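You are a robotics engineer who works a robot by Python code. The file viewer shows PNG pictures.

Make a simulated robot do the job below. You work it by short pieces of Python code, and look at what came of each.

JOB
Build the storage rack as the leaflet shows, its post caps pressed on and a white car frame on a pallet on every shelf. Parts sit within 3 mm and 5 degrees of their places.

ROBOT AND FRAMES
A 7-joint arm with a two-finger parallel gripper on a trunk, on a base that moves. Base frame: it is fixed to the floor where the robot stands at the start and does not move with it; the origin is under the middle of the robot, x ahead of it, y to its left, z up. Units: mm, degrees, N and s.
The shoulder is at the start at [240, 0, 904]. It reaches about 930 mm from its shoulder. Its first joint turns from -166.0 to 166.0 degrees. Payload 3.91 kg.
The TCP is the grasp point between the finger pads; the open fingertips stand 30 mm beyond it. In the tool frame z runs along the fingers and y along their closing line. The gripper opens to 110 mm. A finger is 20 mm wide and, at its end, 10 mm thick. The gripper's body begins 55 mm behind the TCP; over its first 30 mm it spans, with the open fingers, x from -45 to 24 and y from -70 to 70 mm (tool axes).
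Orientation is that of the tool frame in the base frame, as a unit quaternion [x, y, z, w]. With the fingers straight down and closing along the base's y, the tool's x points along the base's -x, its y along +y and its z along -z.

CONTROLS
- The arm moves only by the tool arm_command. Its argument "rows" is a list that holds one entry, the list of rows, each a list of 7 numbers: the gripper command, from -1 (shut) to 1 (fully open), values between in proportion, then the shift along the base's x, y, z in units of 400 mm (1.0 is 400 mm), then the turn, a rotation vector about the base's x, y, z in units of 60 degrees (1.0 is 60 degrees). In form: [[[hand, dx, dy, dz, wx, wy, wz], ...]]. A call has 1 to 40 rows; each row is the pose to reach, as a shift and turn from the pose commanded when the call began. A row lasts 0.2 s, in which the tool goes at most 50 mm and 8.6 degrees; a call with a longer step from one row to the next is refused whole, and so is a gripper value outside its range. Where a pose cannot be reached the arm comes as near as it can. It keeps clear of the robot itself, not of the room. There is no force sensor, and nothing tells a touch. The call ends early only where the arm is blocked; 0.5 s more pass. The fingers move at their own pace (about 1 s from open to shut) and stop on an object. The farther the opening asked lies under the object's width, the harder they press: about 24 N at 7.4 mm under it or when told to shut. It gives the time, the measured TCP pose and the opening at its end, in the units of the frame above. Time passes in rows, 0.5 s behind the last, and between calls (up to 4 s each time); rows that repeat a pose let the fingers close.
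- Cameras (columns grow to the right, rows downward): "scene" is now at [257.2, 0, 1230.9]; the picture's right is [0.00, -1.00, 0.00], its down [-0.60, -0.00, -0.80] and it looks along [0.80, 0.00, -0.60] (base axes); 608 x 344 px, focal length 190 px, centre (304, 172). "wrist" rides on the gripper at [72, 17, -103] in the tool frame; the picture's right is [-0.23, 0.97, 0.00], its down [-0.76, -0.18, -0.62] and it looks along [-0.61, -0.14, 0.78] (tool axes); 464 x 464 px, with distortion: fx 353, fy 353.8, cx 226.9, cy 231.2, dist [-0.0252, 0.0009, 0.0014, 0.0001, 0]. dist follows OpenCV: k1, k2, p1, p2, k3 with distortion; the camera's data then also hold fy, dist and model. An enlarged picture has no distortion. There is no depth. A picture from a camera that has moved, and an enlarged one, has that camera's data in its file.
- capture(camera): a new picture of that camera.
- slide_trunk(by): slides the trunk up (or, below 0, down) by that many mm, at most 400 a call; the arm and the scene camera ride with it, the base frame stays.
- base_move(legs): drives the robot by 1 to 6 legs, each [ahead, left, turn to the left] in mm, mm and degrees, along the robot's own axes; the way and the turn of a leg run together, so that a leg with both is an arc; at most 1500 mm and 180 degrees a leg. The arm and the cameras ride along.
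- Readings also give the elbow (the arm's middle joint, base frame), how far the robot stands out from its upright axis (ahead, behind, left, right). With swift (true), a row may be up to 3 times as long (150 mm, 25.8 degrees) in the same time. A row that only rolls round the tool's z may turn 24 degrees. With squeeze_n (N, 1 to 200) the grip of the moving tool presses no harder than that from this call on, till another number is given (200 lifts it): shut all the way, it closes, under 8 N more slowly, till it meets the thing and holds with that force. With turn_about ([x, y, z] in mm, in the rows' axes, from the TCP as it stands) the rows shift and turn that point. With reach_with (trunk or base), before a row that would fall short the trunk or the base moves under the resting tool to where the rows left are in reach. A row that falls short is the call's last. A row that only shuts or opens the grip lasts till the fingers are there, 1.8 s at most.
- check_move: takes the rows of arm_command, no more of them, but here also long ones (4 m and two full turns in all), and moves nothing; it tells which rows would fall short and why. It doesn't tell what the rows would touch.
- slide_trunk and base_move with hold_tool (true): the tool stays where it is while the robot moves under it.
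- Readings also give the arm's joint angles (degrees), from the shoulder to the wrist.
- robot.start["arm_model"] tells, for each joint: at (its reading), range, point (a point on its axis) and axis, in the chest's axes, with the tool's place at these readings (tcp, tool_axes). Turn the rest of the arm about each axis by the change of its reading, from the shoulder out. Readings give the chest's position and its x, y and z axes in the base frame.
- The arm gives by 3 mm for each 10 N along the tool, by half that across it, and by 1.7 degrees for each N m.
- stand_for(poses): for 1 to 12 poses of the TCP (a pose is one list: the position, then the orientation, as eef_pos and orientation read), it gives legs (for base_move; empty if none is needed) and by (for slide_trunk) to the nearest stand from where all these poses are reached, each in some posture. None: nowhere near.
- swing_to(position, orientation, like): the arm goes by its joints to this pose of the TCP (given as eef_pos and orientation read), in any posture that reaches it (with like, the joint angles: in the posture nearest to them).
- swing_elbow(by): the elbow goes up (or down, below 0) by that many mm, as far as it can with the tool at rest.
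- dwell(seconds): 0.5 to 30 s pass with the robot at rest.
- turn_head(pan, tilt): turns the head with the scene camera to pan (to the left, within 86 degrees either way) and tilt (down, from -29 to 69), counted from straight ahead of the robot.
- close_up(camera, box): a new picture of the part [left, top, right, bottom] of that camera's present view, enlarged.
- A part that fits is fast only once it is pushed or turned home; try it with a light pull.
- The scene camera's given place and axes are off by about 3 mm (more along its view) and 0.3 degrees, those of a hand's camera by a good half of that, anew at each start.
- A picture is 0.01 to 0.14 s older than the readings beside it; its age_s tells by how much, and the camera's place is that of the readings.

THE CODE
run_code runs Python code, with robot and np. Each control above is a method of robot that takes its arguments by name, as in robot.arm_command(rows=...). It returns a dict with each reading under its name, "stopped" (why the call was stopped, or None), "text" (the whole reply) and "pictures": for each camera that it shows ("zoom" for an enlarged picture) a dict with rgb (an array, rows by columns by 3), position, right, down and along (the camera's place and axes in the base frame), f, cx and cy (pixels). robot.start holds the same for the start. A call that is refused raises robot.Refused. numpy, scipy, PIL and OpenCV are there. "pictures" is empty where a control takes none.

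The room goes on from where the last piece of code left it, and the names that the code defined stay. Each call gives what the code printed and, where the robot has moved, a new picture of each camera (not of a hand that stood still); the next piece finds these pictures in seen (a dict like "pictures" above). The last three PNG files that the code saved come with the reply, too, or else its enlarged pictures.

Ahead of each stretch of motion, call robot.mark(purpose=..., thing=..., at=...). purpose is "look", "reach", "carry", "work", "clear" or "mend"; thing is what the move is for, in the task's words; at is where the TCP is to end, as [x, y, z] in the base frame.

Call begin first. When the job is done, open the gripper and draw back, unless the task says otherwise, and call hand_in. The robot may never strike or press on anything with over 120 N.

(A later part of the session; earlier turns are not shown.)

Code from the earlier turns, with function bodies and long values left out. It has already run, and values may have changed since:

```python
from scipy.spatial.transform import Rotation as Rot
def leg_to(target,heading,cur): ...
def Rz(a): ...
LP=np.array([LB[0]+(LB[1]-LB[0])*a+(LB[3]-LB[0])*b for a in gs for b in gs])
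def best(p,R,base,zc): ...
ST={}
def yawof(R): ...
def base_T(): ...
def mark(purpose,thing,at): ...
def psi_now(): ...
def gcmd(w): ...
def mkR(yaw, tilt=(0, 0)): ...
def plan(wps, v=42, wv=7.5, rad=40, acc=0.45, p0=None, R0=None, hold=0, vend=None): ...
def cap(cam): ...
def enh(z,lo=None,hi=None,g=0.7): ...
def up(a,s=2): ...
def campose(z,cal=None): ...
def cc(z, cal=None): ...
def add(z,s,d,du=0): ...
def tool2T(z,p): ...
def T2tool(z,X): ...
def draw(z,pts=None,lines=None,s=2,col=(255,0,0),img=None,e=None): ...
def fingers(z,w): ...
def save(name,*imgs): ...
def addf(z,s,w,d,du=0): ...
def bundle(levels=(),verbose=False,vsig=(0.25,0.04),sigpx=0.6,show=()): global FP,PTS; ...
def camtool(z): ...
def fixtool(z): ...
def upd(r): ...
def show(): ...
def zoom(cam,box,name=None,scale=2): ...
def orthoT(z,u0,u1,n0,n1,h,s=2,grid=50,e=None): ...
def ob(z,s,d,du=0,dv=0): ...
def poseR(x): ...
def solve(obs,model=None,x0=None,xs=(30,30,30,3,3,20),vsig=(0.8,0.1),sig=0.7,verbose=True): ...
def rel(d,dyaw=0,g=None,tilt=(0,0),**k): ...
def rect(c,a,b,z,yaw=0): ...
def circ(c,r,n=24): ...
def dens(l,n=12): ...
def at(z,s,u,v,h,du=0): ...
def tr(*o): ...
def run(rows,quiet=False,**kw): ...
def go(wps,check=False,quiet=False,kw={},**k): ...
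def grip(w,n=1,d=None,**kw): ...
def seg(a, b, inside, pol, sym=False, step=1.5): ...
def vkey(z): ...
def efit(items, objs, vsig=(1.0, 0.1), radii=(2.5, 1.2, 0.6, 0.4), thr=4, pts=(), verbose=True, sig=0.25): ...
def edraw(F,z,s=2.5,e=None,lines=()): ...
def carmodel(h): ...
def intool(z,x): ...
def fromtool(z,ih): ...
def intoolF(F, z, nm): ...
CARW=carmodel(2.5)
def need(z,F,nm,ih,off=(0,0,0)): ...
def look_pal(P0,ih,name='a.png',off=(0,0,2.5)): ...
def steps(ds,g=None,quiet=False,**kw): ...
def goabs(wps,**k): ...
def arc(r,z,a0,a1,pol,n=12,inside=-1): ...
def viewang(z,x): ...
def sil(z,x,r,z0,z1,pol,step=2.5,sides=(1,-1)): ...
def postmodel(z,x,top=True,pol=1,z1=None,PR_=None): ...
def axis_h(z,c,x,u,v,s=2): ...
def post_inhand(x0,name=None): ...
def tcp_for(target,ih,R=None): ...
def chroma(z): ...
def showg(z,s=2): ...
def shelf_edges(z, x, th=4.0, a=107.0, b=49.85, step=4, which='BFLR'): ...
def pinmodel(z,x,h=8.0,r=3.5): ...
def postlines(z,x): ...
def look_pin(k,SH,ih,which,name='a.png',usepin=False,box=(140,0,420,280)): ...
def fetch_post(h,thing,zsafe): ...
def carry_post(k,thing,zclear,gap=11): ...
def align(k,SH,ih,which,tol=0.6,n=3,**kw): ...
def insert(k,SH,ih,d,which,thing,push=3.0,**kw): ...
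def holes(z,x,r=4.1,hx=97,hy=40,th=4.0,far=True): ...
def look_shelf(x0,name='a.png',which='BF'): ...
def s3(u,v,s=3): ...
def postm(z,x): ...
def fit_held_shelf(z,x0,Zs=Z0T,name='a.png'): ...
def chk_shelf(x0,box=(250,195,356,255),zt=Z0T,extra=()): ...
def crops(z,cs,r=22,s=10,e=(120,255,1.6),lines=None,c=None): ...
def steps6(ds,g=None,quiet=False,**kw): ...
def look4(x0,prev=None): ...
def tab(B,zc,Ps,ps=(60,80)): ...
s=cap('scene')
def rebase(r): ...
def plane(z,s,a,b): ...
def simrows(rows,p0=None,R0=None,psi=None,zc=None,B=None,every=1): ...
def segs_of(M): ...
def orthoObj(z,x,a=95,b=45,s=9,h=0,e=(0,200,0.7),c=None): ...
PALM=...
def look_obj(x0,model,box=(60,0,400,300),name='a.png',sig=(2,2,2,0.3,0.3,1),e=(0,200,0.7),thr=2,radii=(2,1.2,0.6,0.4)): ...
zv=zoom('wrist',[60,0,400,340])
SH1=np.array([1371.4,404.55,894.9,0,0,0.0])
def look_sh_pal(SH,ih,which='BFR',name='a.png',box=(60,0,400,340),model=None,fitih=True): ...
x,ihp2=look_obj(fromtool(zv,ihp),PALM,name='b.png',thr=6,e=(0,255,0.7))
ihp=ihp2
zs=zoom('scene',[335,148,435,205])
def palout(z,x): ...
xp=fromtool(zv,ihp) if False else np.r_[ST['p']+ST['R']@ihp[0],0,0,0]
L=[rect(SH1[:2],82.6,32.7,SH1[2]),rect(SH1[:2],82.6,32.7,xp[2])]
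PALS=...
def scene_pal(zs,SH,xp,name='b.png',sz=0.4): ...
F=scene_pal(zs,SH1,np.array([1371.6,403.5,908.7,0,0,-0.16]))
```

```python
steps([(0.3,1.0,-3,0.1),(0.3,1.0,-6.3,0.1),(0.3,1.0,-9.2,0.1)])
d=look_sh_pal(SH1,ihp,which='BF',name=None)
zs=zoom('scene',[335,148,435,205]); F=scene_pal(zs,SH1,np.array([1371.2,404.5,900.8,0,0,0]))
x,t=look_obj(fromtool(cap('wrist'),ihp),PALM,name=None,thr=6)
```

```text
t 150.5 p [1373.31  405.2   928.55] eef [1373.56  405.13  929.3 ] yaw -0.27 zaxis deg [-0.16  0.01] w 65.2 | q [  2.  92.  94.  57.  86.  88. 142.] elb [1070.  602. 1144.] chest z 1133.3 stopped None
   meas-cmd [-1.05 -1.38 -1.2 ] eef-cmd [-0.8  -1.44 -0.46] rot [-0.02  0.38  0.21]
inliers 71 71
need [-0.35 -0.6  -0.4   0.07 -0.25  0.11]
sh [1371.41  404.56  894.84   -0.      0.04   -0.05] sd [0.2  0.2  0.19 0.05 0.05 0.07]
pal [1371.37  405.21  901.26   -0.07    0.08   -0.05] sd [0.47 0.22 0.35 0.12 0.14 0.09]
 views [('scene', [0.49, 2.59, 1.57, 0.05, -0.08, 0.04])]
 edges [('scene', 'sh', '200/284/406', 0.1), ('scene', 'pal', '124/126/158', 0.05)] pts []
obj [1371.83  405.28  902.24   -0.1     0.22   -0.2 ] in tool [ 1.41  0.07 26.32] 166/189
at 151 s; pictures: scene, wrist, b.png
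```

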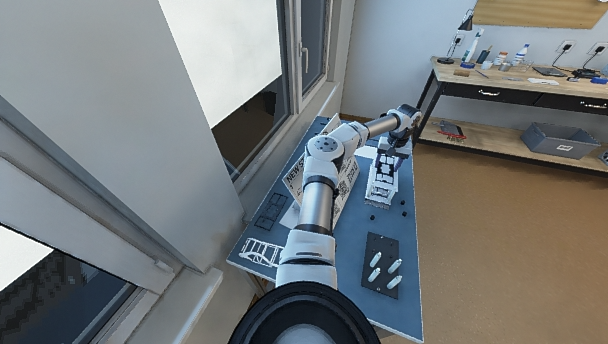

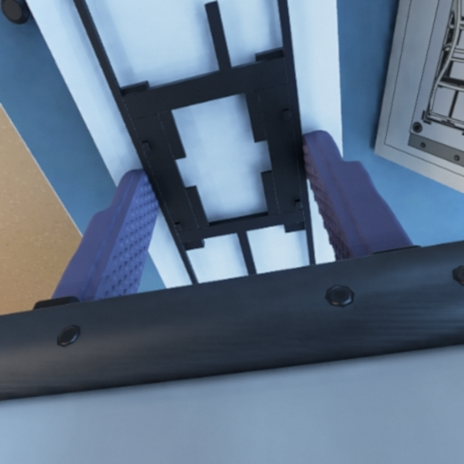

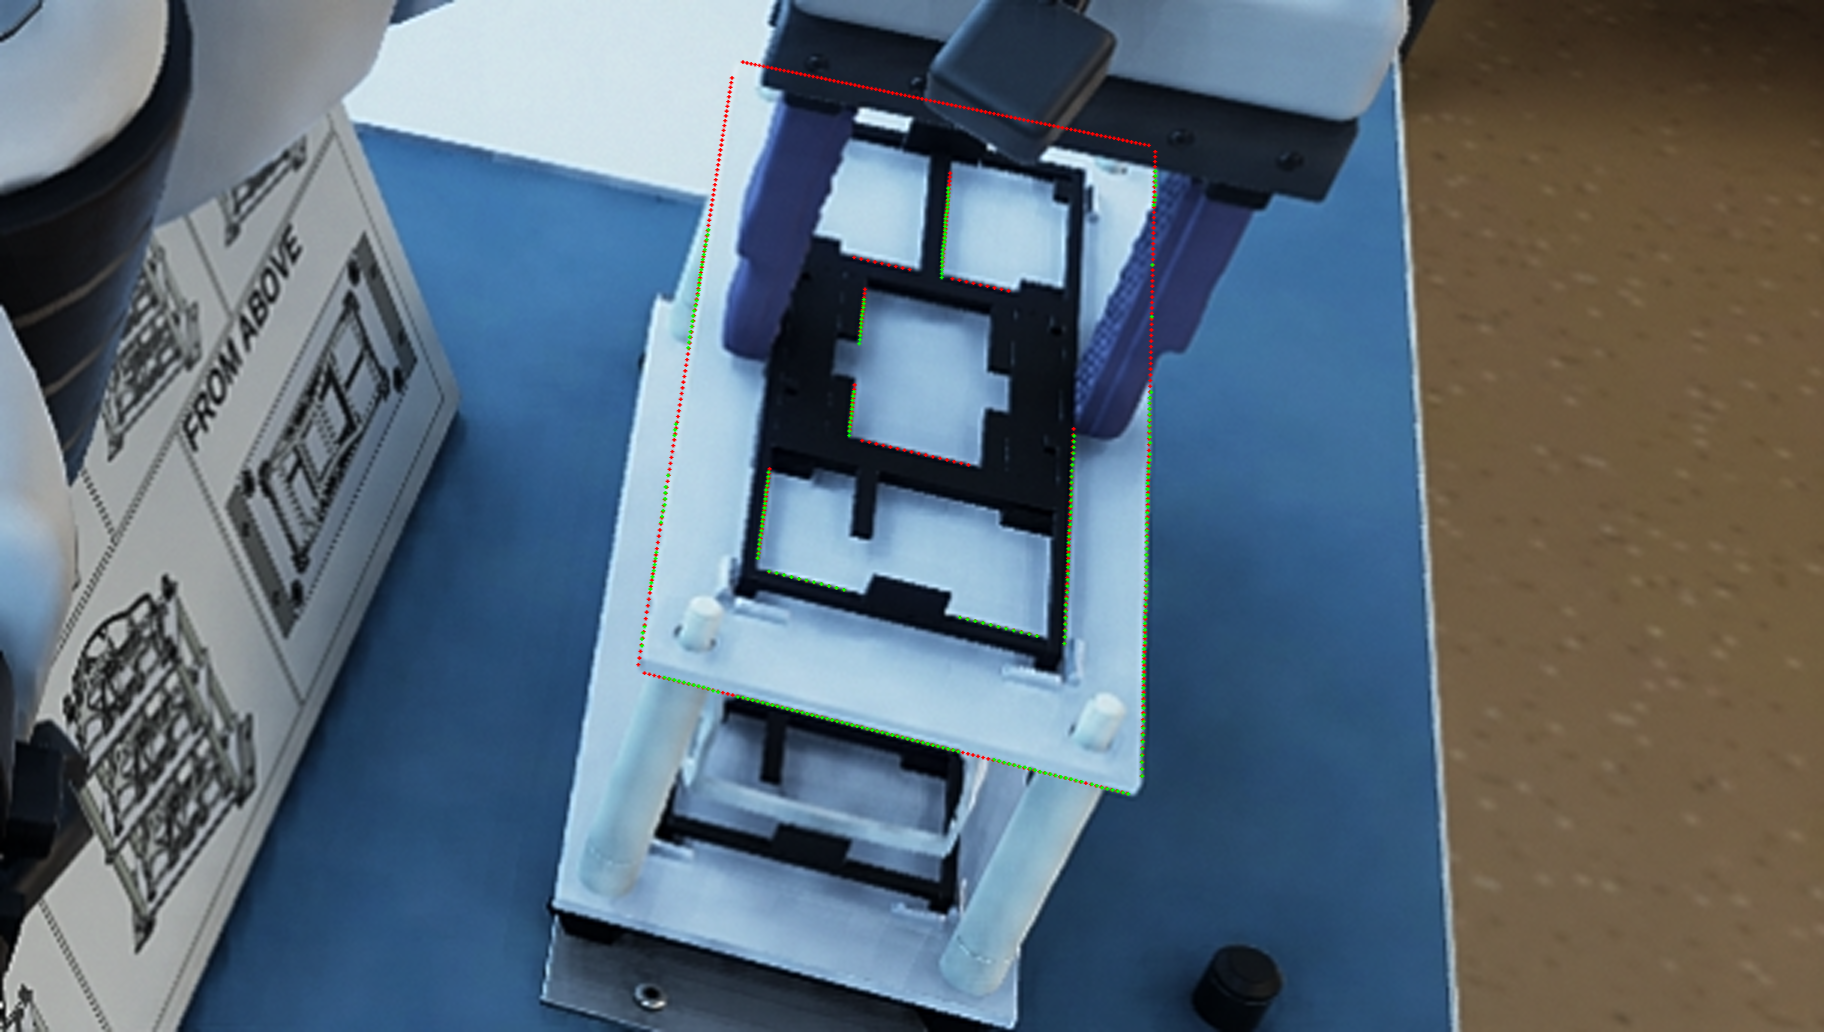

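```python
print(at(s,1,403,167,810), at(s,1,350,175,815))
Ps=[((1575,730,831),90),((1575,700,970),90),((1845,775,830),180),((1845,775,830),120),((960.7,400.2,880),180),((960.7,400.2,1010),180),((1591,480,830),90),((1371,405,1000),180),((1274,365,1005),180),((1250,300,830),180)]
for B in [(1580,-100,92),(1600,-100,92)]:
    tab(B,1133,Ps,ps=(60,80))
```

```text
[1843.79  767.72  810.  ] [1578.37  697.67  815.  ]
===== (1580, -100, 92) 1133
(1575, 730, 831) 90 (40, 140) 60: q[-32, 101, 119, 80, 72, 64, 141] clr 15 e[1397, 452, 1185] | 80: q[-37, 89, 104, 80, 88, 76, 139] clr 3 e[1373, 442, 1119]
(1575, 700, 970) 90 (50, 120) 60: q[-39, 114, 109, 89, 65, 73, 140] clr 100 e[1376, 413, 1268] | 80: q[-42, 100, 94, 89, 80, 86, 136] clr 80 e[1349, 418, 1193]
(1845, 775, 830) 180 (40, 160) 60: q[7, 93, 121, 41, 64, 72, 48] clr 172 e[1636, 496, 1131] | 80: q[5, 86, 102, 41, 83, 79, 46] clr 155 e[1624, 496, 1100]
(1845, 775, 830) 120 (40, 160) 60: q[7, 93, 121, 41, 64, 72, 108] clr 172 e[1636, 496, 1131] | 80: q[5, 86, 102, 41, 83, 79, 106] clr 155 e[1624, 496, 1100]
(960.7, 400.2, 880) 180 (40, 160) 60: q[-90, 100, 119, 57, 65, 72, 131] clr 240 e[1213, 159, 1180] | 80: q[-93, 91, 101, 57, 83, 82, 128] clr 240 e[1210, 143, 1134]
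(960.7, 400.2, 1010) 180 (30, 130) 60: q[-91, 110, 114, 56, 60, 83, 133] clr 302 e[1227, 157, 1242] | 80: q[-93, 101, 96, 56, 78, 92, 129] clr 302 e[1216, 144, 1198]
(1591, 480, 830) 90 (50, 120) 60: q[-52, 109, 118, 133, 94, 57, 105] clr 141 e[1311, 369, 1236] | 80: q[-59, 92, 109, 133, 101, 75, 108] clr 135 e[1272, 343, 1137]
(1371, 405, 1000) 180 (60, 110) 60: q[-106, 122, 89, 135, 66, 68, 68] clr 238 e[1271, 79, 1325] | 80: q[-105, 104, 82, 135, 75, 86, 61] clr 238 e[1228, 73, 1223]
(1274, 365, 1005) 180 (60, 110) 60: q[-117, 122, 92, 128, 65, 69, 87] clr 288 e[1287, 21, 1322] | 80: q[-117, 104, 84, 128, 75, 86, 81] clr 288 e[1249, 4, 1224]
(1250, 300, 830) 180 (40, 120) 60: q[-117, 109, 118, 129, 92, 57, 84] clr 262 e[1255, -2, 1234] | 80: q[-124, 92, 108, 129, 100, 75, 86] clr 262 e[1262, -47, 1136]
===== (1600, -100, 92) 1133
(1575, 730, 831) 90 (40, 140) 60: q[-34, 101, 119, 80, 72, 64, 143] clr 19 e[1407, 446, 1185] | 80: q[-39, 89, 104, 80, 88, 76, 141] clr 8 e[1383, 435, 1119]
(1575, 700, 970) 90 (50, 120) 60: q[-41, 114, 109, 89, 65, 73, 142] clr 102 e[1386, 406, 1268] | 80: q[-44, 100, 94, 89, 80, 86, 138] clr 82 e[1359, 410, 1193]
(1845, 775, 830) 180 (40, 160) 60: q[4, 94, 121, 46, 65, 71, 47] clr 171 e[1635, 499, 1137] | 80: q[1, 86, 102, 46, 84, 79, 45] clr 151 e[1621, 499, 1102]
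(1845, 775, 830) 120 (40, 160) 60: q[4, 94, 121, 46, 65, 71, 107] clr 171 e[1635, 499, 1137] | 80: q[1, 86, 102, 46, 84, 79, 105] clr 151 e[1621, 499, 1102]
(960.7, 400.2, 880) 180 (40, 160) 60: q[-87, 98, 119, 49, 64, 74, 136] clr 240 e[1234, 178, 1168] | 80: q[-90, 90, 101, 49, 83, 82, 133] clr 240 e[1231, 164, 1129]
(960.7, 400.2, 1010) 180 (30, 140) 60: q[-87, 108, 115, 48, 60, 85, 137] clr 302 e[1245, 177, 1230] | 80: q[-89, 100, 96, 48, 78, 92, 134] clr 302 e[1236, 167, 1193]
(1591, 480, 830) 90 (50, 120) 60: q[-55, 109, 118, 133, 94, 57, 108] clr 143 e[1318, 353, 1236] | 80: q[-63, 92, 109, 133, 101, 75, 111] clr 138 e[1281, 325, 1137]
(1371, 405, 1000) 180 (60, 110) 60: q[-107, 122, 91, 133, 66, 68, 71] clr 238 e[1292, 73, 1324] | 80: q[-106, 104, 83, 133, 75, 86, 65] clr 238 e[1249, 65, 1223]
(1274, 365, 1005) 180 (60, 110) 60: q[-117, 122, 94, 125, 65, 70, 90] clr 288 e[1305, 22, 1320] | 80: q[-117, 104, 85, 125, 75, 87, 84] clr 288 e[1269, 4, 1223]
(1250, 300, 830) 180 (40, 120) 60: q[-117, 108, 118, 126, 90, 57, 88] clr 262 e[1274, -3, 1231] | 80: q[-124, 92, 107, 126, 99, 75, 89] clr 262 e[1281, -46, 1135]
at 151 s; pictures: none, as the robot has not moved
```

```python
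for B in [(1700,-105,92),(1740,-105,92)]:
    tab(B,1133,[((1577,725,831),90),((1577,685,970),90),((1371,405,912),180),((1371,405,1000),180)],ps=(80,90))
def sweep(B0,legs,pts,n=8):
    x,y,h=B0; rel_=[Rz(-h)@(np.array(p,float)-[x,y,0]) for p in pts]
    for a,l,t in legs:
        for i in range(n*10):
            d=Rz(h+t/(n*10)/2)@[a/(n*10),l/(n*10),0]; x+=d[0]; y+=d[1]; h+=t/(n*10)
            if i%10==9:
                P_=[Rz(h)@q+[x,y,0] for q in rel_]
                print(np.round([x,y,h]),'corner',round(np.hypot(x-865,y-257)),[(p.round().astype(int).tolist(),round(np.linalg.norm(LP-p,axis=1).min())) for p in P_])
B0=base_T(); l1=leg_to((775,-150),90,B0); l2=leg_to((1730,-105),92,(775,-150,90))
tab(B0,1133,[((1180,520,1100),15)],ps=(80,90))
sweep(B0,[l1,l2],[(1180,520,1070),(900,770,1270)],n=6)
```

```text
===== (1700, -105, 92) 1133
(1577, 725, 831) 90 (40, 150) 80: q[-47, 89, 103, 77, 88, 77, 152] clr 36 e[1444, 399, 1118] | 90: q[-48, 83, 96, 77, 96, 83, 152] clr 35 e[1443, 393, 1084]
(1577, 685, 970) 90 (50, 120) 80: q[-54, 100, 94, 89, 80, 86, 148] clr 97 e[1416, 361, 1193] | 90: q[-54, 93, 87, 89, 87, 93, 147] clr 89 e[1412, 364, 1154]
(1371, 405, 912) 180 (50, 120) 80: q[-107, 98, 97, 120, 87, 80, 80] clr 195 e[1343, 49, 1176] | 90: q[-108, 89, 92, 120, 92, 89, 80] clr 195 e[1341, 45, 1125]
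(1371, 405, 1000) 180 (60, 110) 80: q[-109, 103, 87, 119, 77, 86, 82] clr 238 e[1352, 44, 1219] | 90: q[-108, 95, 82, 119, 82, 95, 80] clr 238 e[1343, 46, 1169]
===== (1740, -105, 92) 1133
(1577, 725, 831) 90 (40, 140) 80: q[-49, 89, 103, 74, 87, 77, 157] clr 46 e[1474, 388, 1117] | 90: q[-50, 83, 95, 74, 95, 83, 157] clr 46 e[1472, 382, 1084]
(1577, 685, 970) 90 (50, 120) 80: q[-57, 100, 94, 86, 80, 86, 153] clr 101 e[1446, 348, 1192] | 90: q[-57, 93, 87, 86, 87, 93, 152] clr 95 e[1442, 350, 1154]
(1371, 405, 912) 180 (50, 120) 80: q[-108, 97, 97, 114, 86, 81, 86] clr 195 e[1383, 48, 1174] | 90: q[-108, 89, 92, 114, 92, 89, 86] clr 195 e[1382, 44, 1125]
(1371, 405, 1000) 180 (60, 110) 80: q[-109, 103, 88, 113, 77, 87, 88] clr 238 e[1392, 44, 1217] | 90: q[-108, 95, 82, 113, 82, 95, 86] clr 238 e[1383, 45, 1169]
===== (np.float64(492.8476549891562), np.float64(438.625568077933), np.float64(20.21189736768001)) 1133
(1180, 520, 1100) 15 (70, 100) 80: q[-36, 110, 79, 105, 68, 95, 113] clr 160 e[934, 782, 1262] | 90: q[-34, 102, 74, 105, 74, 102, 110] clr 119 e[950, 786, 1219]
[486. 323.  32.] corner 385 [([1142, 541, 1070], 134), ([818, 730, 1270], 305)]
[502. 209.  43.] corner 366 [([1101, 555, 1070], 128), ([745, 674, 1270], 364)]
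[541. 100.  55.] corner 360 [([1058, 560, 1070], 129), ([686, 605, 1270], 426)]
[602.   1.  67.] corner 367 [([1015, 556, 1070], 138), ([641, 525, 1270], 489)]
[681. -83.  78.] corner 387 [([974, 543, 1070], 161), ([614, 438, 1270], 549)]
[ 775. -150.   90.] corner 417 [([936, 523, 1070], 195), ([605, 347, 1270], 606)]
[ 934. -145.   90.] corner 408 [([1091, 529, 1070], 152), ([761, 351, 1270], 501)]
[1094. -139.   91.] corner 457 [([1247, 536, 1070], 125), ([917, 356, 1270], 428)]
[1253. -132.   91.] corner 549 [([1402, 544, 1070], 98), ([1074, 362, 1270], 396)]
[1412. -124.   91.] corner 666 [([1557, 553, 1070], 138), ([1230, 369, 1270], 370)]
[1571. -115.   92.] corner 798 [([1712, 563, 1070], 273), ([1386, 377, 1270], 345)]
[1730. -105.   92.] corner 938 [([1867, 573, 1070], 422), ([1542, 385, 1270], 344)]
at 151 s; pictures: none, as the robot has not moved
```

```python
mark('clear','second pallet',[1180,520,1100])
grip(78,d=np.array([0,-0.3,-0.3]))
p=ST['p']
wps=[((p[0],p[1],975),0,84),((1180,515,1100),15,84)]
rows=plan(wps,rad=30); simrows(rows,every=3)
go(wps,rad=30,check=True)
zs=zoom('scene',[335,148,435,205]); F=scene_pal(zs,SH1,np.array([1371.2,404.9,900.8,0,0,0]),sz=0.2); print('psi',psi_now())
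```

```text
grip 78 -> 78.2 None [1373.74  405.49  928.11]
0 [1374.  405.  936.] yaw 0 q [2, 93, 93, 57, 86, 89, 141] elb [1070.  602. 1147.] arm clr 55 hand clr 93
3 [1322.  435. 1008.] yaw 4 q [-9, 98, 89, 75, 82, 93, 131] elb [1045.  666. 1187.] arm clr 52 hand clr 110
6 [1233.  485. 1066.] yaw 11 q [-25, 103, 81, 96, 76, 97, 117] elb [ 989.  746. 1219.] arm clr 90 hand clr 106
9 [1180.  515. 1100.] yaw 15 q [-34, 105, 76, 105, 71, 99, 111] elb [ 946.  782. 1237.] arm clr 134 hand clr 105
t 154.0 p [1177.16  514.76 1101.01] eef [1177.15  513.52 1101.5 ] yaw 14.83 zaxis deg [ 0.2  -0.18] w 84.2 | q [-34. 106.  76. 106.  70.  98. 111.] elb [ 945.  782. 1243.] chest z 1133.1 stopped None
   meas-cmd [-3.45 -1.03 -0.33] eef-cmd [-3.46 -2.27  0.15] rot [-0.16 -0.03  0.16]
sh [1371.4   404.55  894.72    0.      0.06   -0.03] sd [0.2  0.2  0.19 0.05 0.04 0.07]
pal [1371.96  405.25  901.02   -0.08   -0.18    0.04] sd [0.36 0.21 0.19 0.11 0.07 0.08]
 views [('scene', [0.25, 2.15, 1.65, 0.05, -0.07, 0.04])]
 edges [('scene', 'sh', '292/317/406', 0.06), ('scene', 'pal', '156/158/158', 0.06)] pts []
psi 84.72929697841049
at 154 s; pictures: scene, wrist, b.png
```

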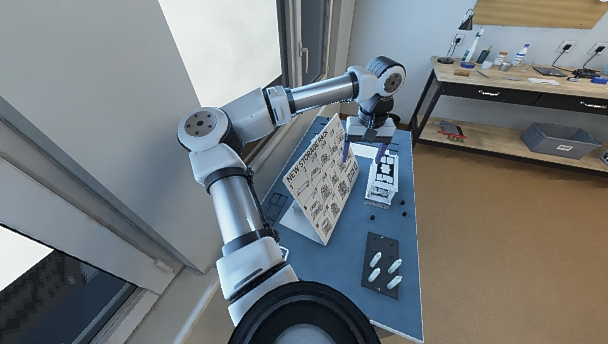

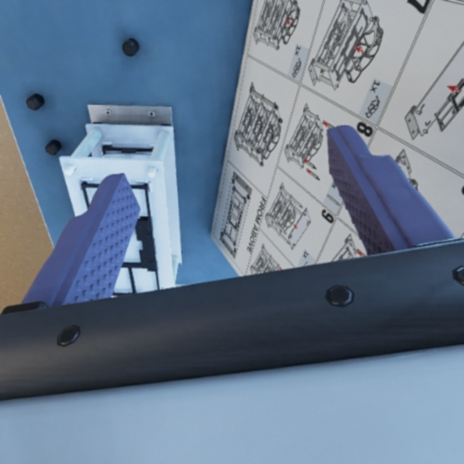

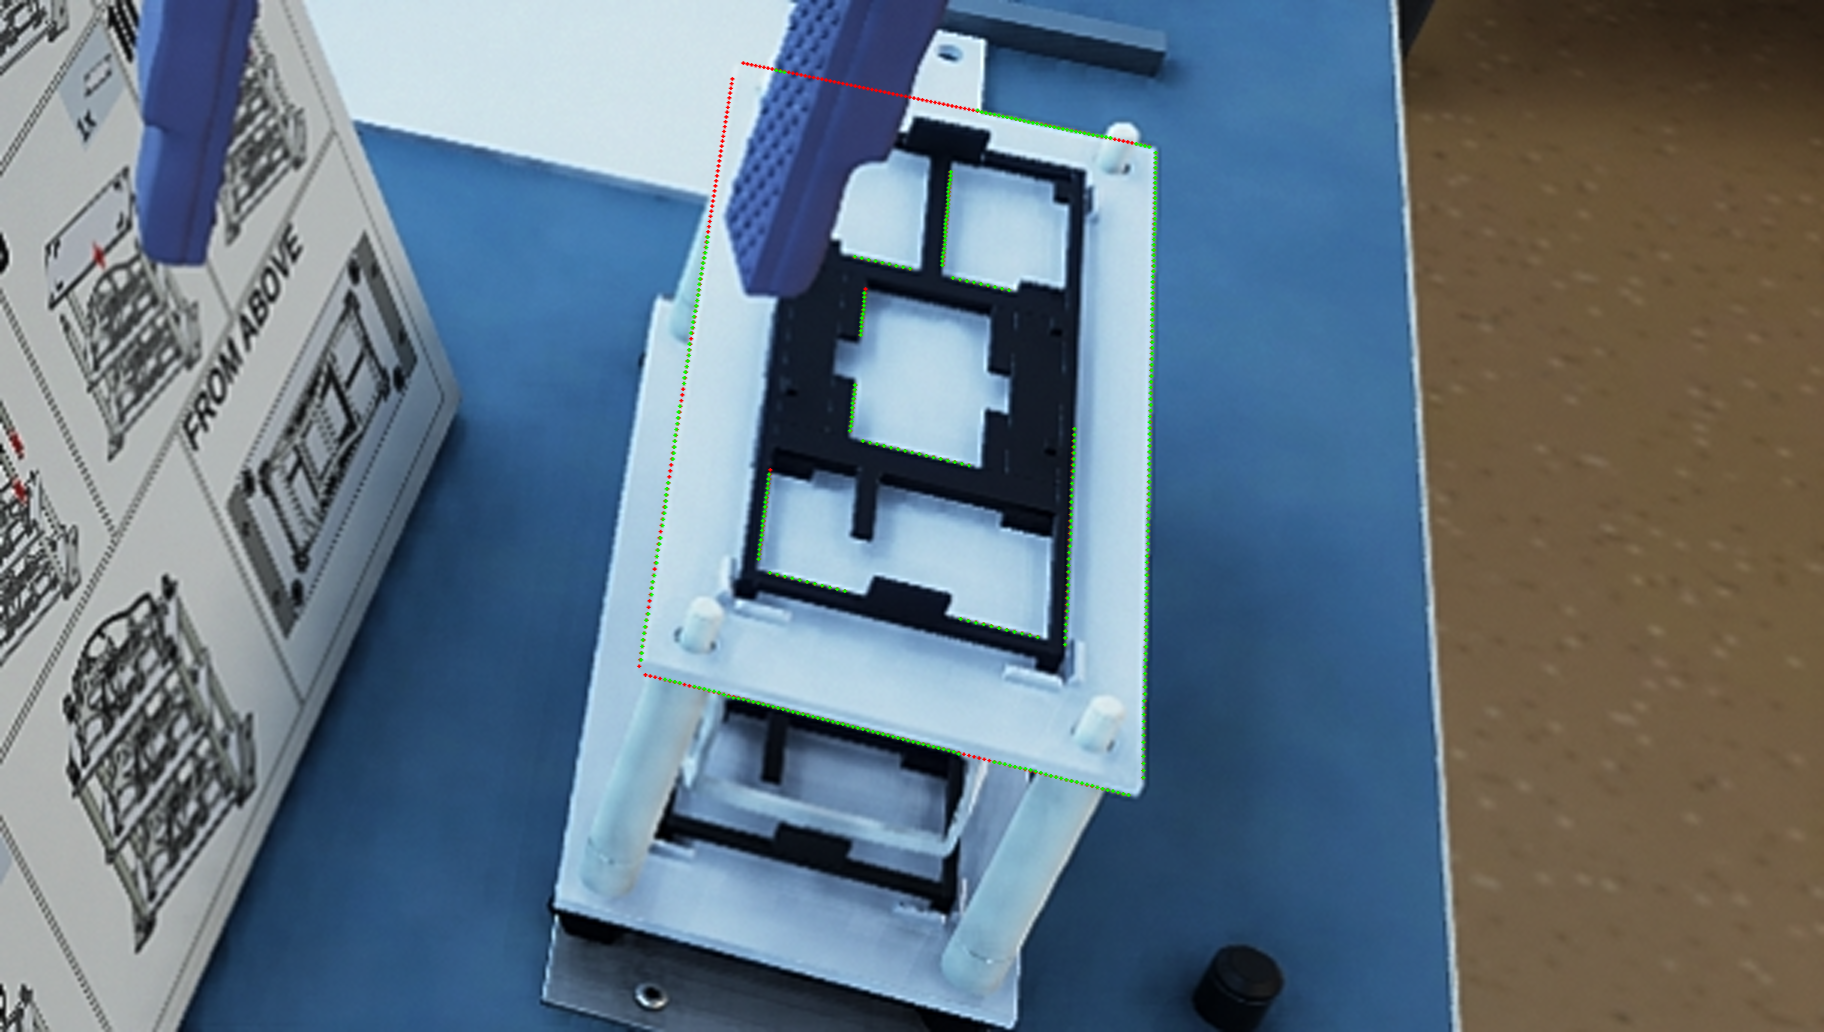

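```python
PAL2=np.array([1371.8,405.2,900.85,0,0,0.0])
zcapL=zoom('scene',[335,185,435,242]); zcarA=zoom('scene',[215,225,315,282])
mark('reach','second car frame',[1577,725,831])
B0=base_T(); r=robot.base_move(legs=[leg_to((765,-155),89,B0)]); upd(r); print(np.round(base_T(),1),r['stopped'],r['text'].split('\n')[-1])
rebase(robot.base_move(legs=[leg_to((1730,-110),92,base_T())]))
zR=zoom('scene',[200,140,340,260]); save('a.png',up(enh(zR),3))
```

```text
[ 751.2 -151.1   88.5] None cut short: leg 1
t 167.0 p [1888.21  554.17 1100.55] eef [1889.5  552.9 1100.2] yaw 85.41 zaxis deg [0.06 0.14] w 84.2 | q [-34. 106.  76. 106.  70.  98. 111.] elb [1557.  423. 1241.] chest z 1131.8 stopped None
base [1727.  -116.6   91. ]
at 167 s; pictures: scene, wrist, a.png
```

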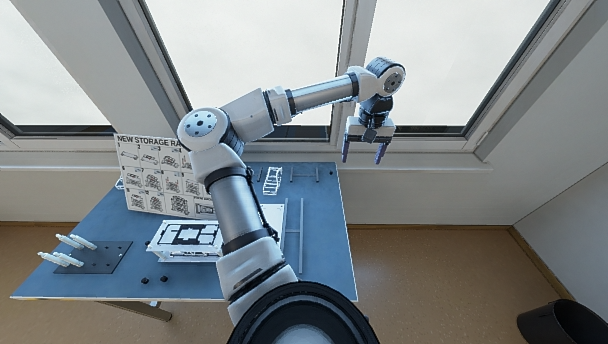

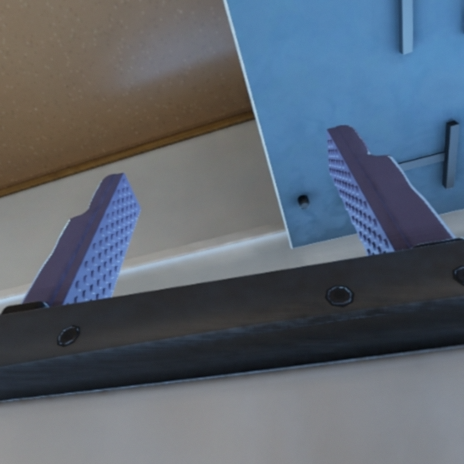

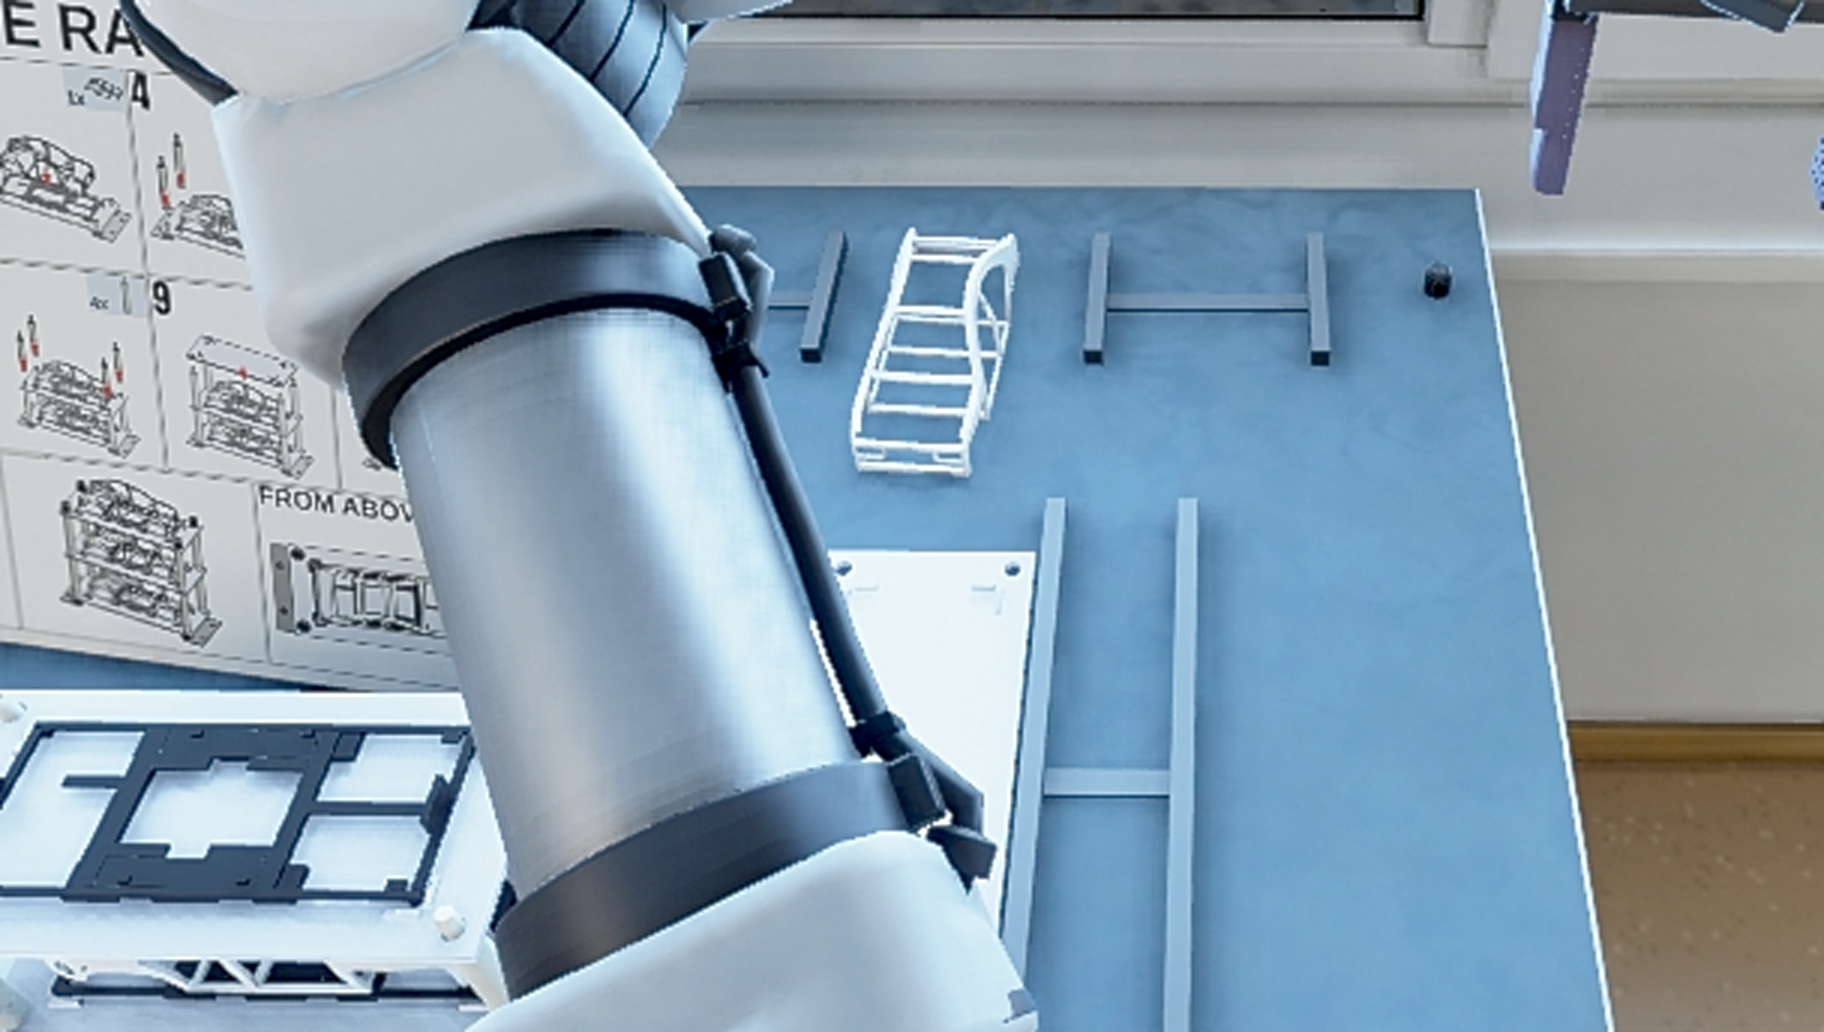

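```python
for s_ in segs_of(CARW): print(s_)
zc=zoom('scene',[220,150,320,207])
save('a.png',orthoT(zc,1480,1680,610,840,803,4.5,grid=20,e=(0,255,1.0)))
save('b.png',up(enh(zc),3))
```

```text
([32.6, -23.2, 0.0], [32.6, 26.2, 0.0], [1.0, 0.0, 0.0], np.float64(1.0))
([-7.7, -20.2, 0.0], [-7.7, 26.2, 0.0], [1.0, 0.0, 0.0], np.float64(1.0))
([-30.7, -16.2, 0.0], [-30.7, 21.2, 0.0], [1.0, 0.0, 0.0], np.float64(1.0))
([36.2, -23.2, -2.5], [36.2, 26.2, -2.5], [-1.0, 0.0, 0.0], np.float64(1.0))
([-4.3, -20.2, -2.5], [-4.3, 26.2, -2.5], [-1.0, 0.0, 0.0], np.float64(1.0))
([-2.2, 31.6, 0.0], [21.2, 31.6, 0.0], [0.0, -1.0, 0.0], np.float64(1.0))
([-2.2, 29.6, -2.5], [21.2, 29.6, -2.5], [0.0, 1.0, 0.0], np.float64(1.0))
([-19.2, 31.6, 0.0], [-14.8, 31.6, 0.0], [0.0, -1.0, 0.0], np.float64(1.0))
([-2.2, -31.6, 0.0], [7.2, -31.6, 0.0], [0.0, 1.0, 0.0], np.float64(1.0))
at 167 s; pictures: a.png, b.png
```

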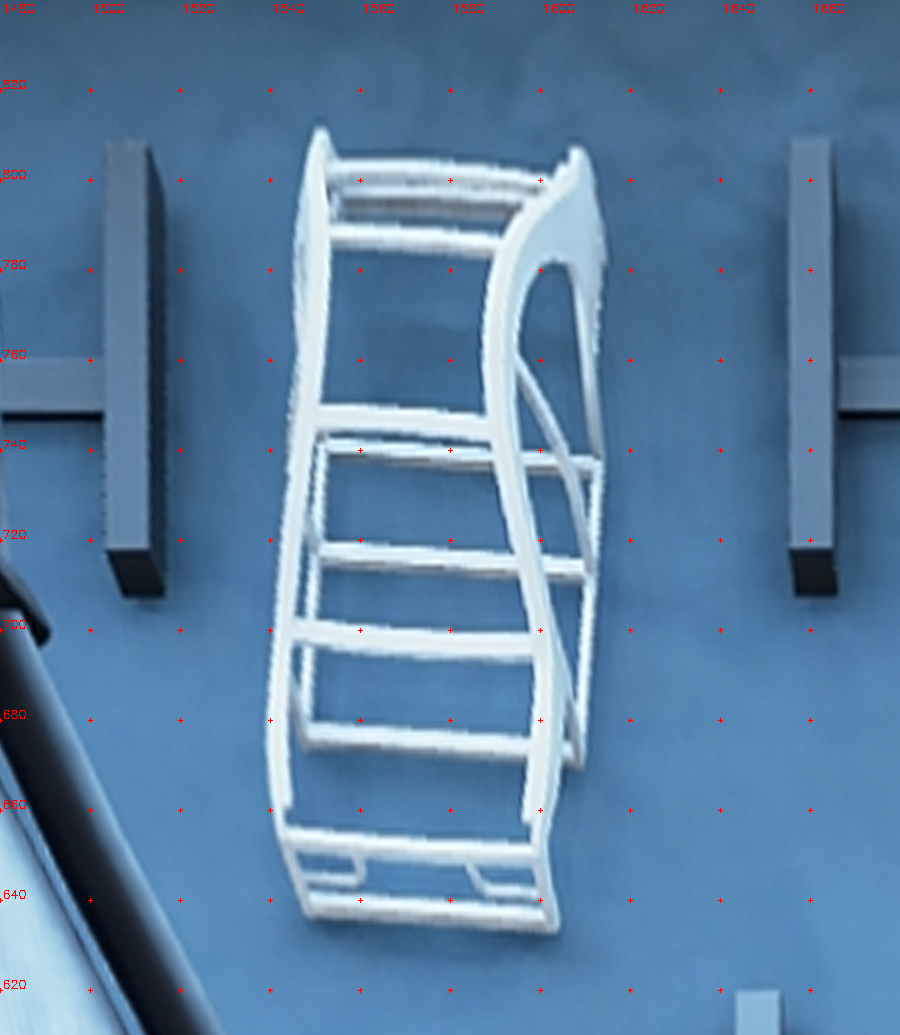

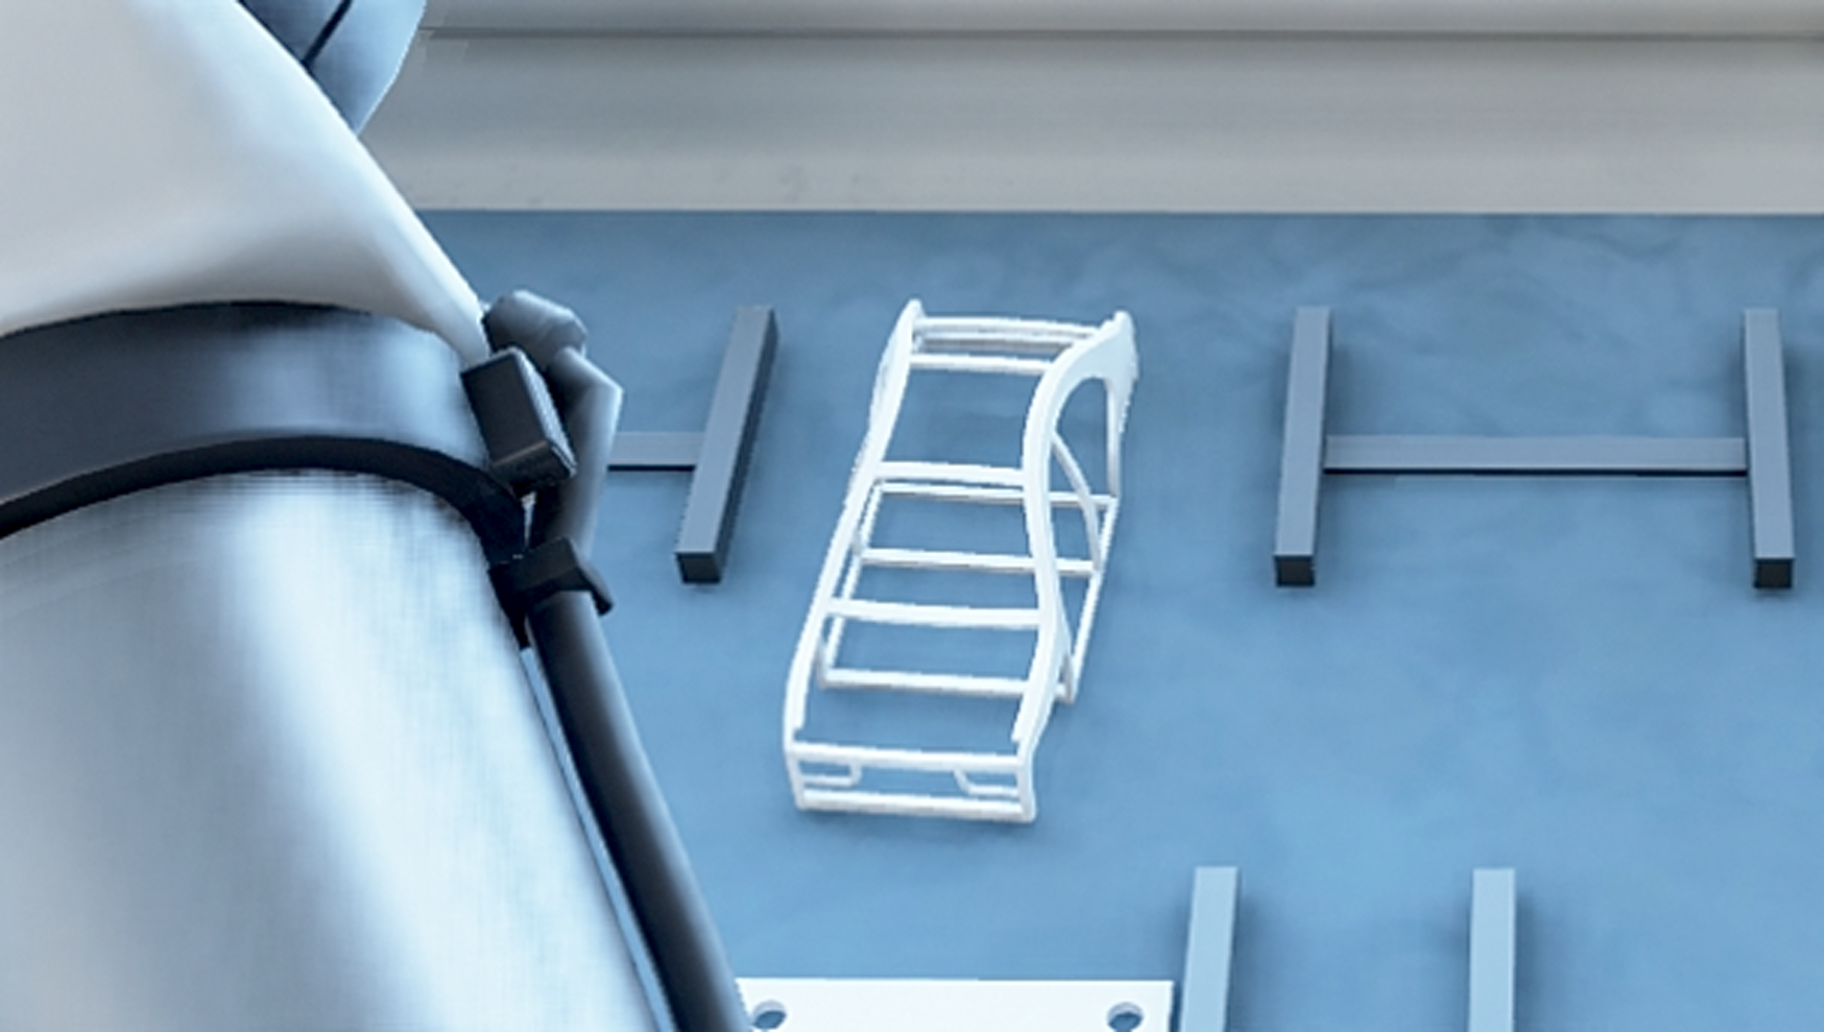

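```python
xB=np.array([1579.9,709.5,802,0,0,-94.2])
wps=[((1620,680,1010),85.8,84),((1579,700,925),85.8,84)]
rows=plan(wps,rad=50); simrows(rows,every=3)
go(wps,rad=50,check=True)
x,t=look_obj(xB,CARW,sig=(3,3,1,0.3,0.3,1.5),e=(0,255,1.0),thr=4,radii=(3,1.5,0.8,0.4))
```

```text
0 [1880.  558. 1098.] yaw 85 q [-35, 106, 77, 105, 71, 98, 111] elb [1550.  422. 1240.] arm clr 226 hand clr 374
3 [1786.  602. 1066.] yaw 86 q [-45, 104, 80, 103, 74, 96, 125] elb [1496.  390. 1225.] arm clr 231 hand clr 273
6 [1679.  652. 1030.] yaw 86 q [-52, 101, 85, 95, 78, 94, 142] elb [1463.  364. 1205.] arm clr 187 hand clr 157
9 [1594.  692.  957.] yaw 86 q [-53, 96, 92, 84, 84, 89, 155] elb [1452.  360. 1167.] arm clr 98 hand clr 88
11 [1579.  700.  925.] yaw 86 q [-53, 93, 94, 81, 86, 86, 158] elb [1452.  362. 1150.] arm clr 71 hand clr 85
t 169.9 p [1578.9   699.94  927.7 ] eef [1579.53  698.6   926.7 ] yaw 85.98 zaxis deg [-0.07 -0.11] w 84.2 | q [-54.  90.  90.  80.  90.  90. 158.] elb [1453.  360. 1130.] chest z 1131.9 stopped None
   meas-cmd [-2.24 -0.23  1.67] eef-cmd [-1.61 -1.57  0.68] rot [-0.11  0.01  0.43]
obj [1579.13  711.37  802.74   -0.08   -0.07  -93.86] in tool [-11.67   0.44 124.94] 134/178
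at 170 s; pictures: scene, wrist, a.png
```

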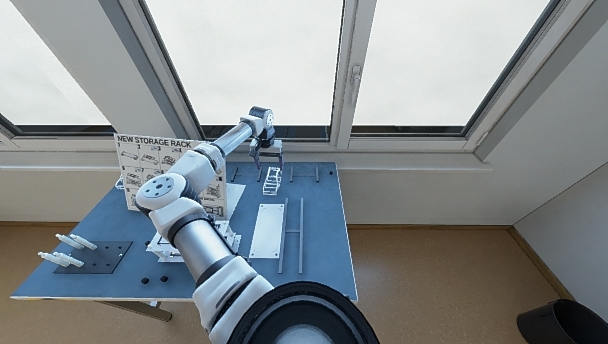

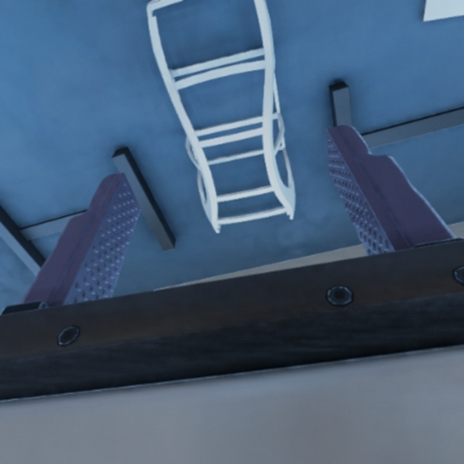

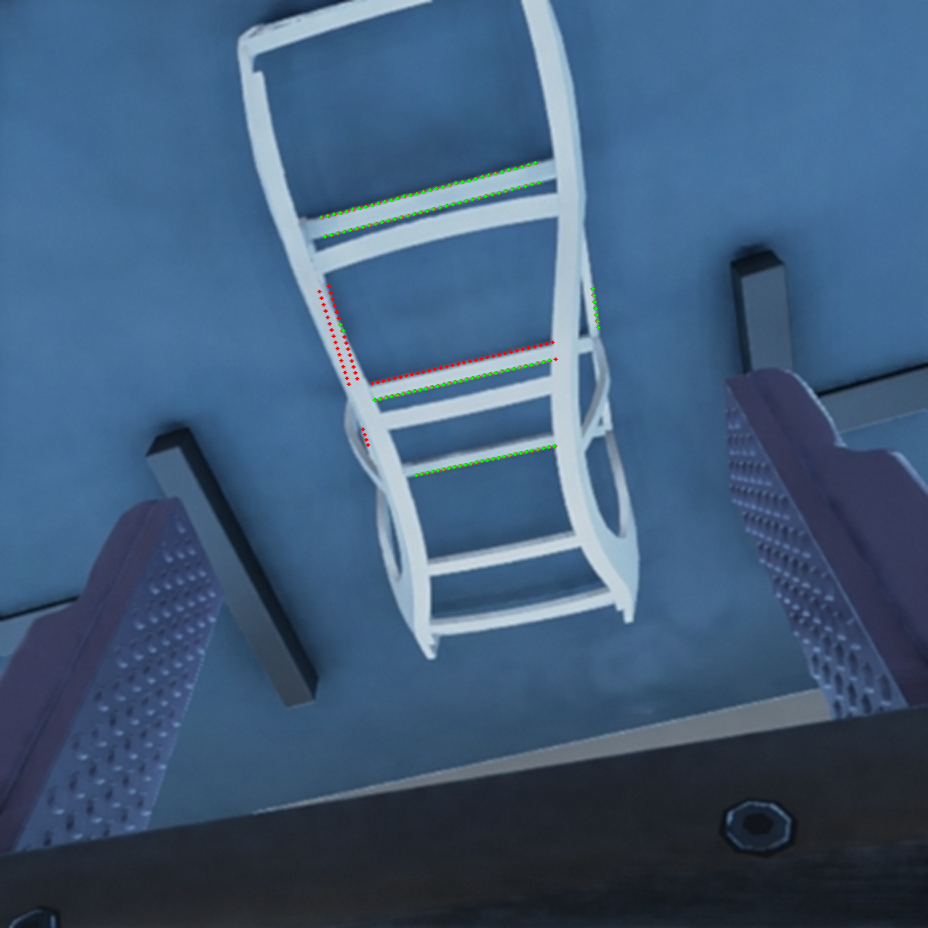

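```python
tg=x[:3]+Rz(x[5])@[-6,0,0]+[0,0,28.7]; yw=x[5]+180
wps=[((tg[0],tg[1],885),yw,84),(tg+[0,0,9],yw,80)]
simrows(plan(wps,rad=25,vend=9),every=2)
go(wps,rad=25,vend=9)
x,t=look_obj(x,CARW,sig=(3,3,1.5,0.3,0.3,1.5),e=(0,255,1.0),thr=4)
```

```text
0 [1579.  703.  921.] yaw 86 q [-53, 90, 91, 80, 90, 90, 158] elb [1453.  364. 1129.] arm clr 66 hand clr 85
2 [1580.  717.  874.] yaw 86 q [-50, 86, 93, 75, 93, 86, 160] elb [1464.  375. 1106.] arm clr 51 hand clr 92
4 [1580.  717.  844.] yaw 86 q [-50, 84, 95, 74, 95, 84, 160] elb [1467.  376. 1091.] arm clr 49 hand clr 99
5 [1580.  717.  840.] yaw 86 q [-50, 84, 95, 74, 95, 83, 160] elb [1468.  376. 1089.] arm clr 49 hand clr 100
t 171.6 p [1579.83  717.26  835.78] eef [1579.92  716.93  836.5 ] yaw 86.11 zaxis deg [-0.07  0.04] w 80.3 | q [-50.  84.  96.  74.  95.  83. 161.] elb [1472.  375. 1089.] chest z 1131.8 stopped None
   meas-cmd [-1.95 -0.32 -2.98] eef-cmd [-1.86 -0.66 -2.26] rot [-0.07  0.08  0.4 ]
obj [1579.58  710.78  801.65   -0.27   -0.16  -93.83] in tool [ 6.51 -0.23 34.13] 167/185
at 172 s; pictures: scene, wrist, a.png
```

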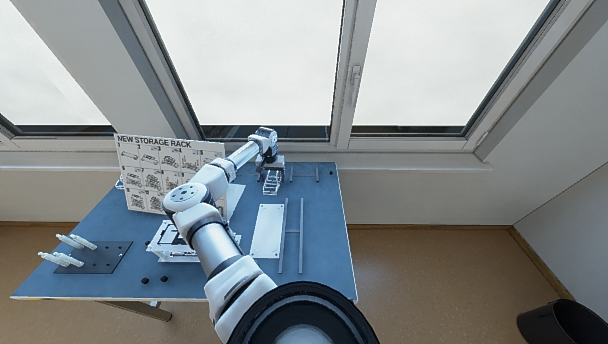

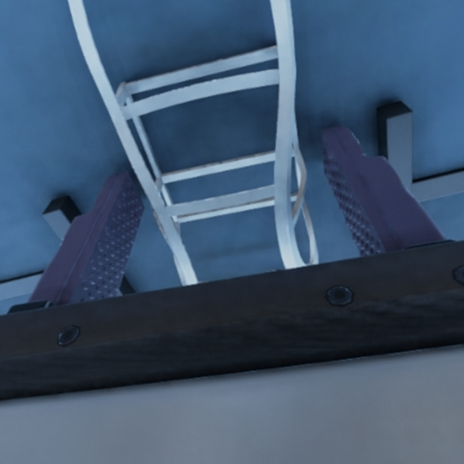

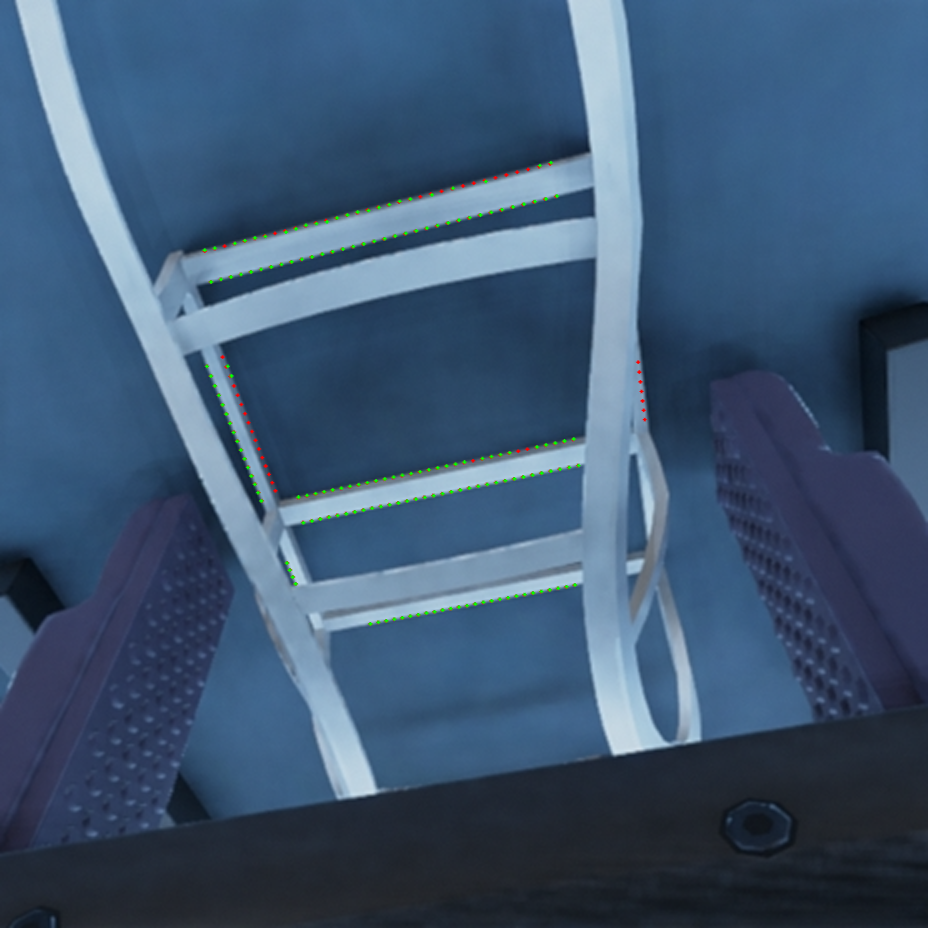

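```python
steps([(0,0,-2.8),(0,0,-5.2)],g=72)
x,t=look_obj(x,CARW,sig=(3,3,1.5,0.3,0.3,1.5),thr=4,name=None)
assert 27.6<t[0][2]<30.3
grip(57)
x,ihc=look_obj(x,CARW,sig=(2,2,1.5,0.4,0.4,1.0),e=(0,255,1.0),thr=4); print(fromtool(cap('wrist'),ihc),yawof(ST['R']))
```

```text
t 172.3 p [1578.16  717.6   832.34] eef [1578.08  715.53  831.6 ] yaw 86.08 zaxis deg [-0.26  0.06] w 72.0 | q [-50.  83.  96.  73.  95.  83. 161.] elb [1474.  375. 1085.] chest z 1131.8 stopped None
   meas-cmd [-3.62  0.01 -1.23] eef-cmd [-3.7  -2.06 -1.96] rot [-0.05  0.27  0.36]
obj [1578.64  711.25  802.27   -0.49   -0.21  -93.96] in tool [ 6.33 -1.06 30.06] 176/190
grip 57 -> 62.6 None [1578.2   717.6   832.24]
obj [1577.65  711.18  802.51   -0.75   -0.25  -94.02] in tool [ 6.46 -0.01 29.73] 183/191
[1577.65  711.18  802.51   -0.75   -0.25  -94.02] 86.0695844463912
at 173 s; pictures: scene, wrist, a.png
```

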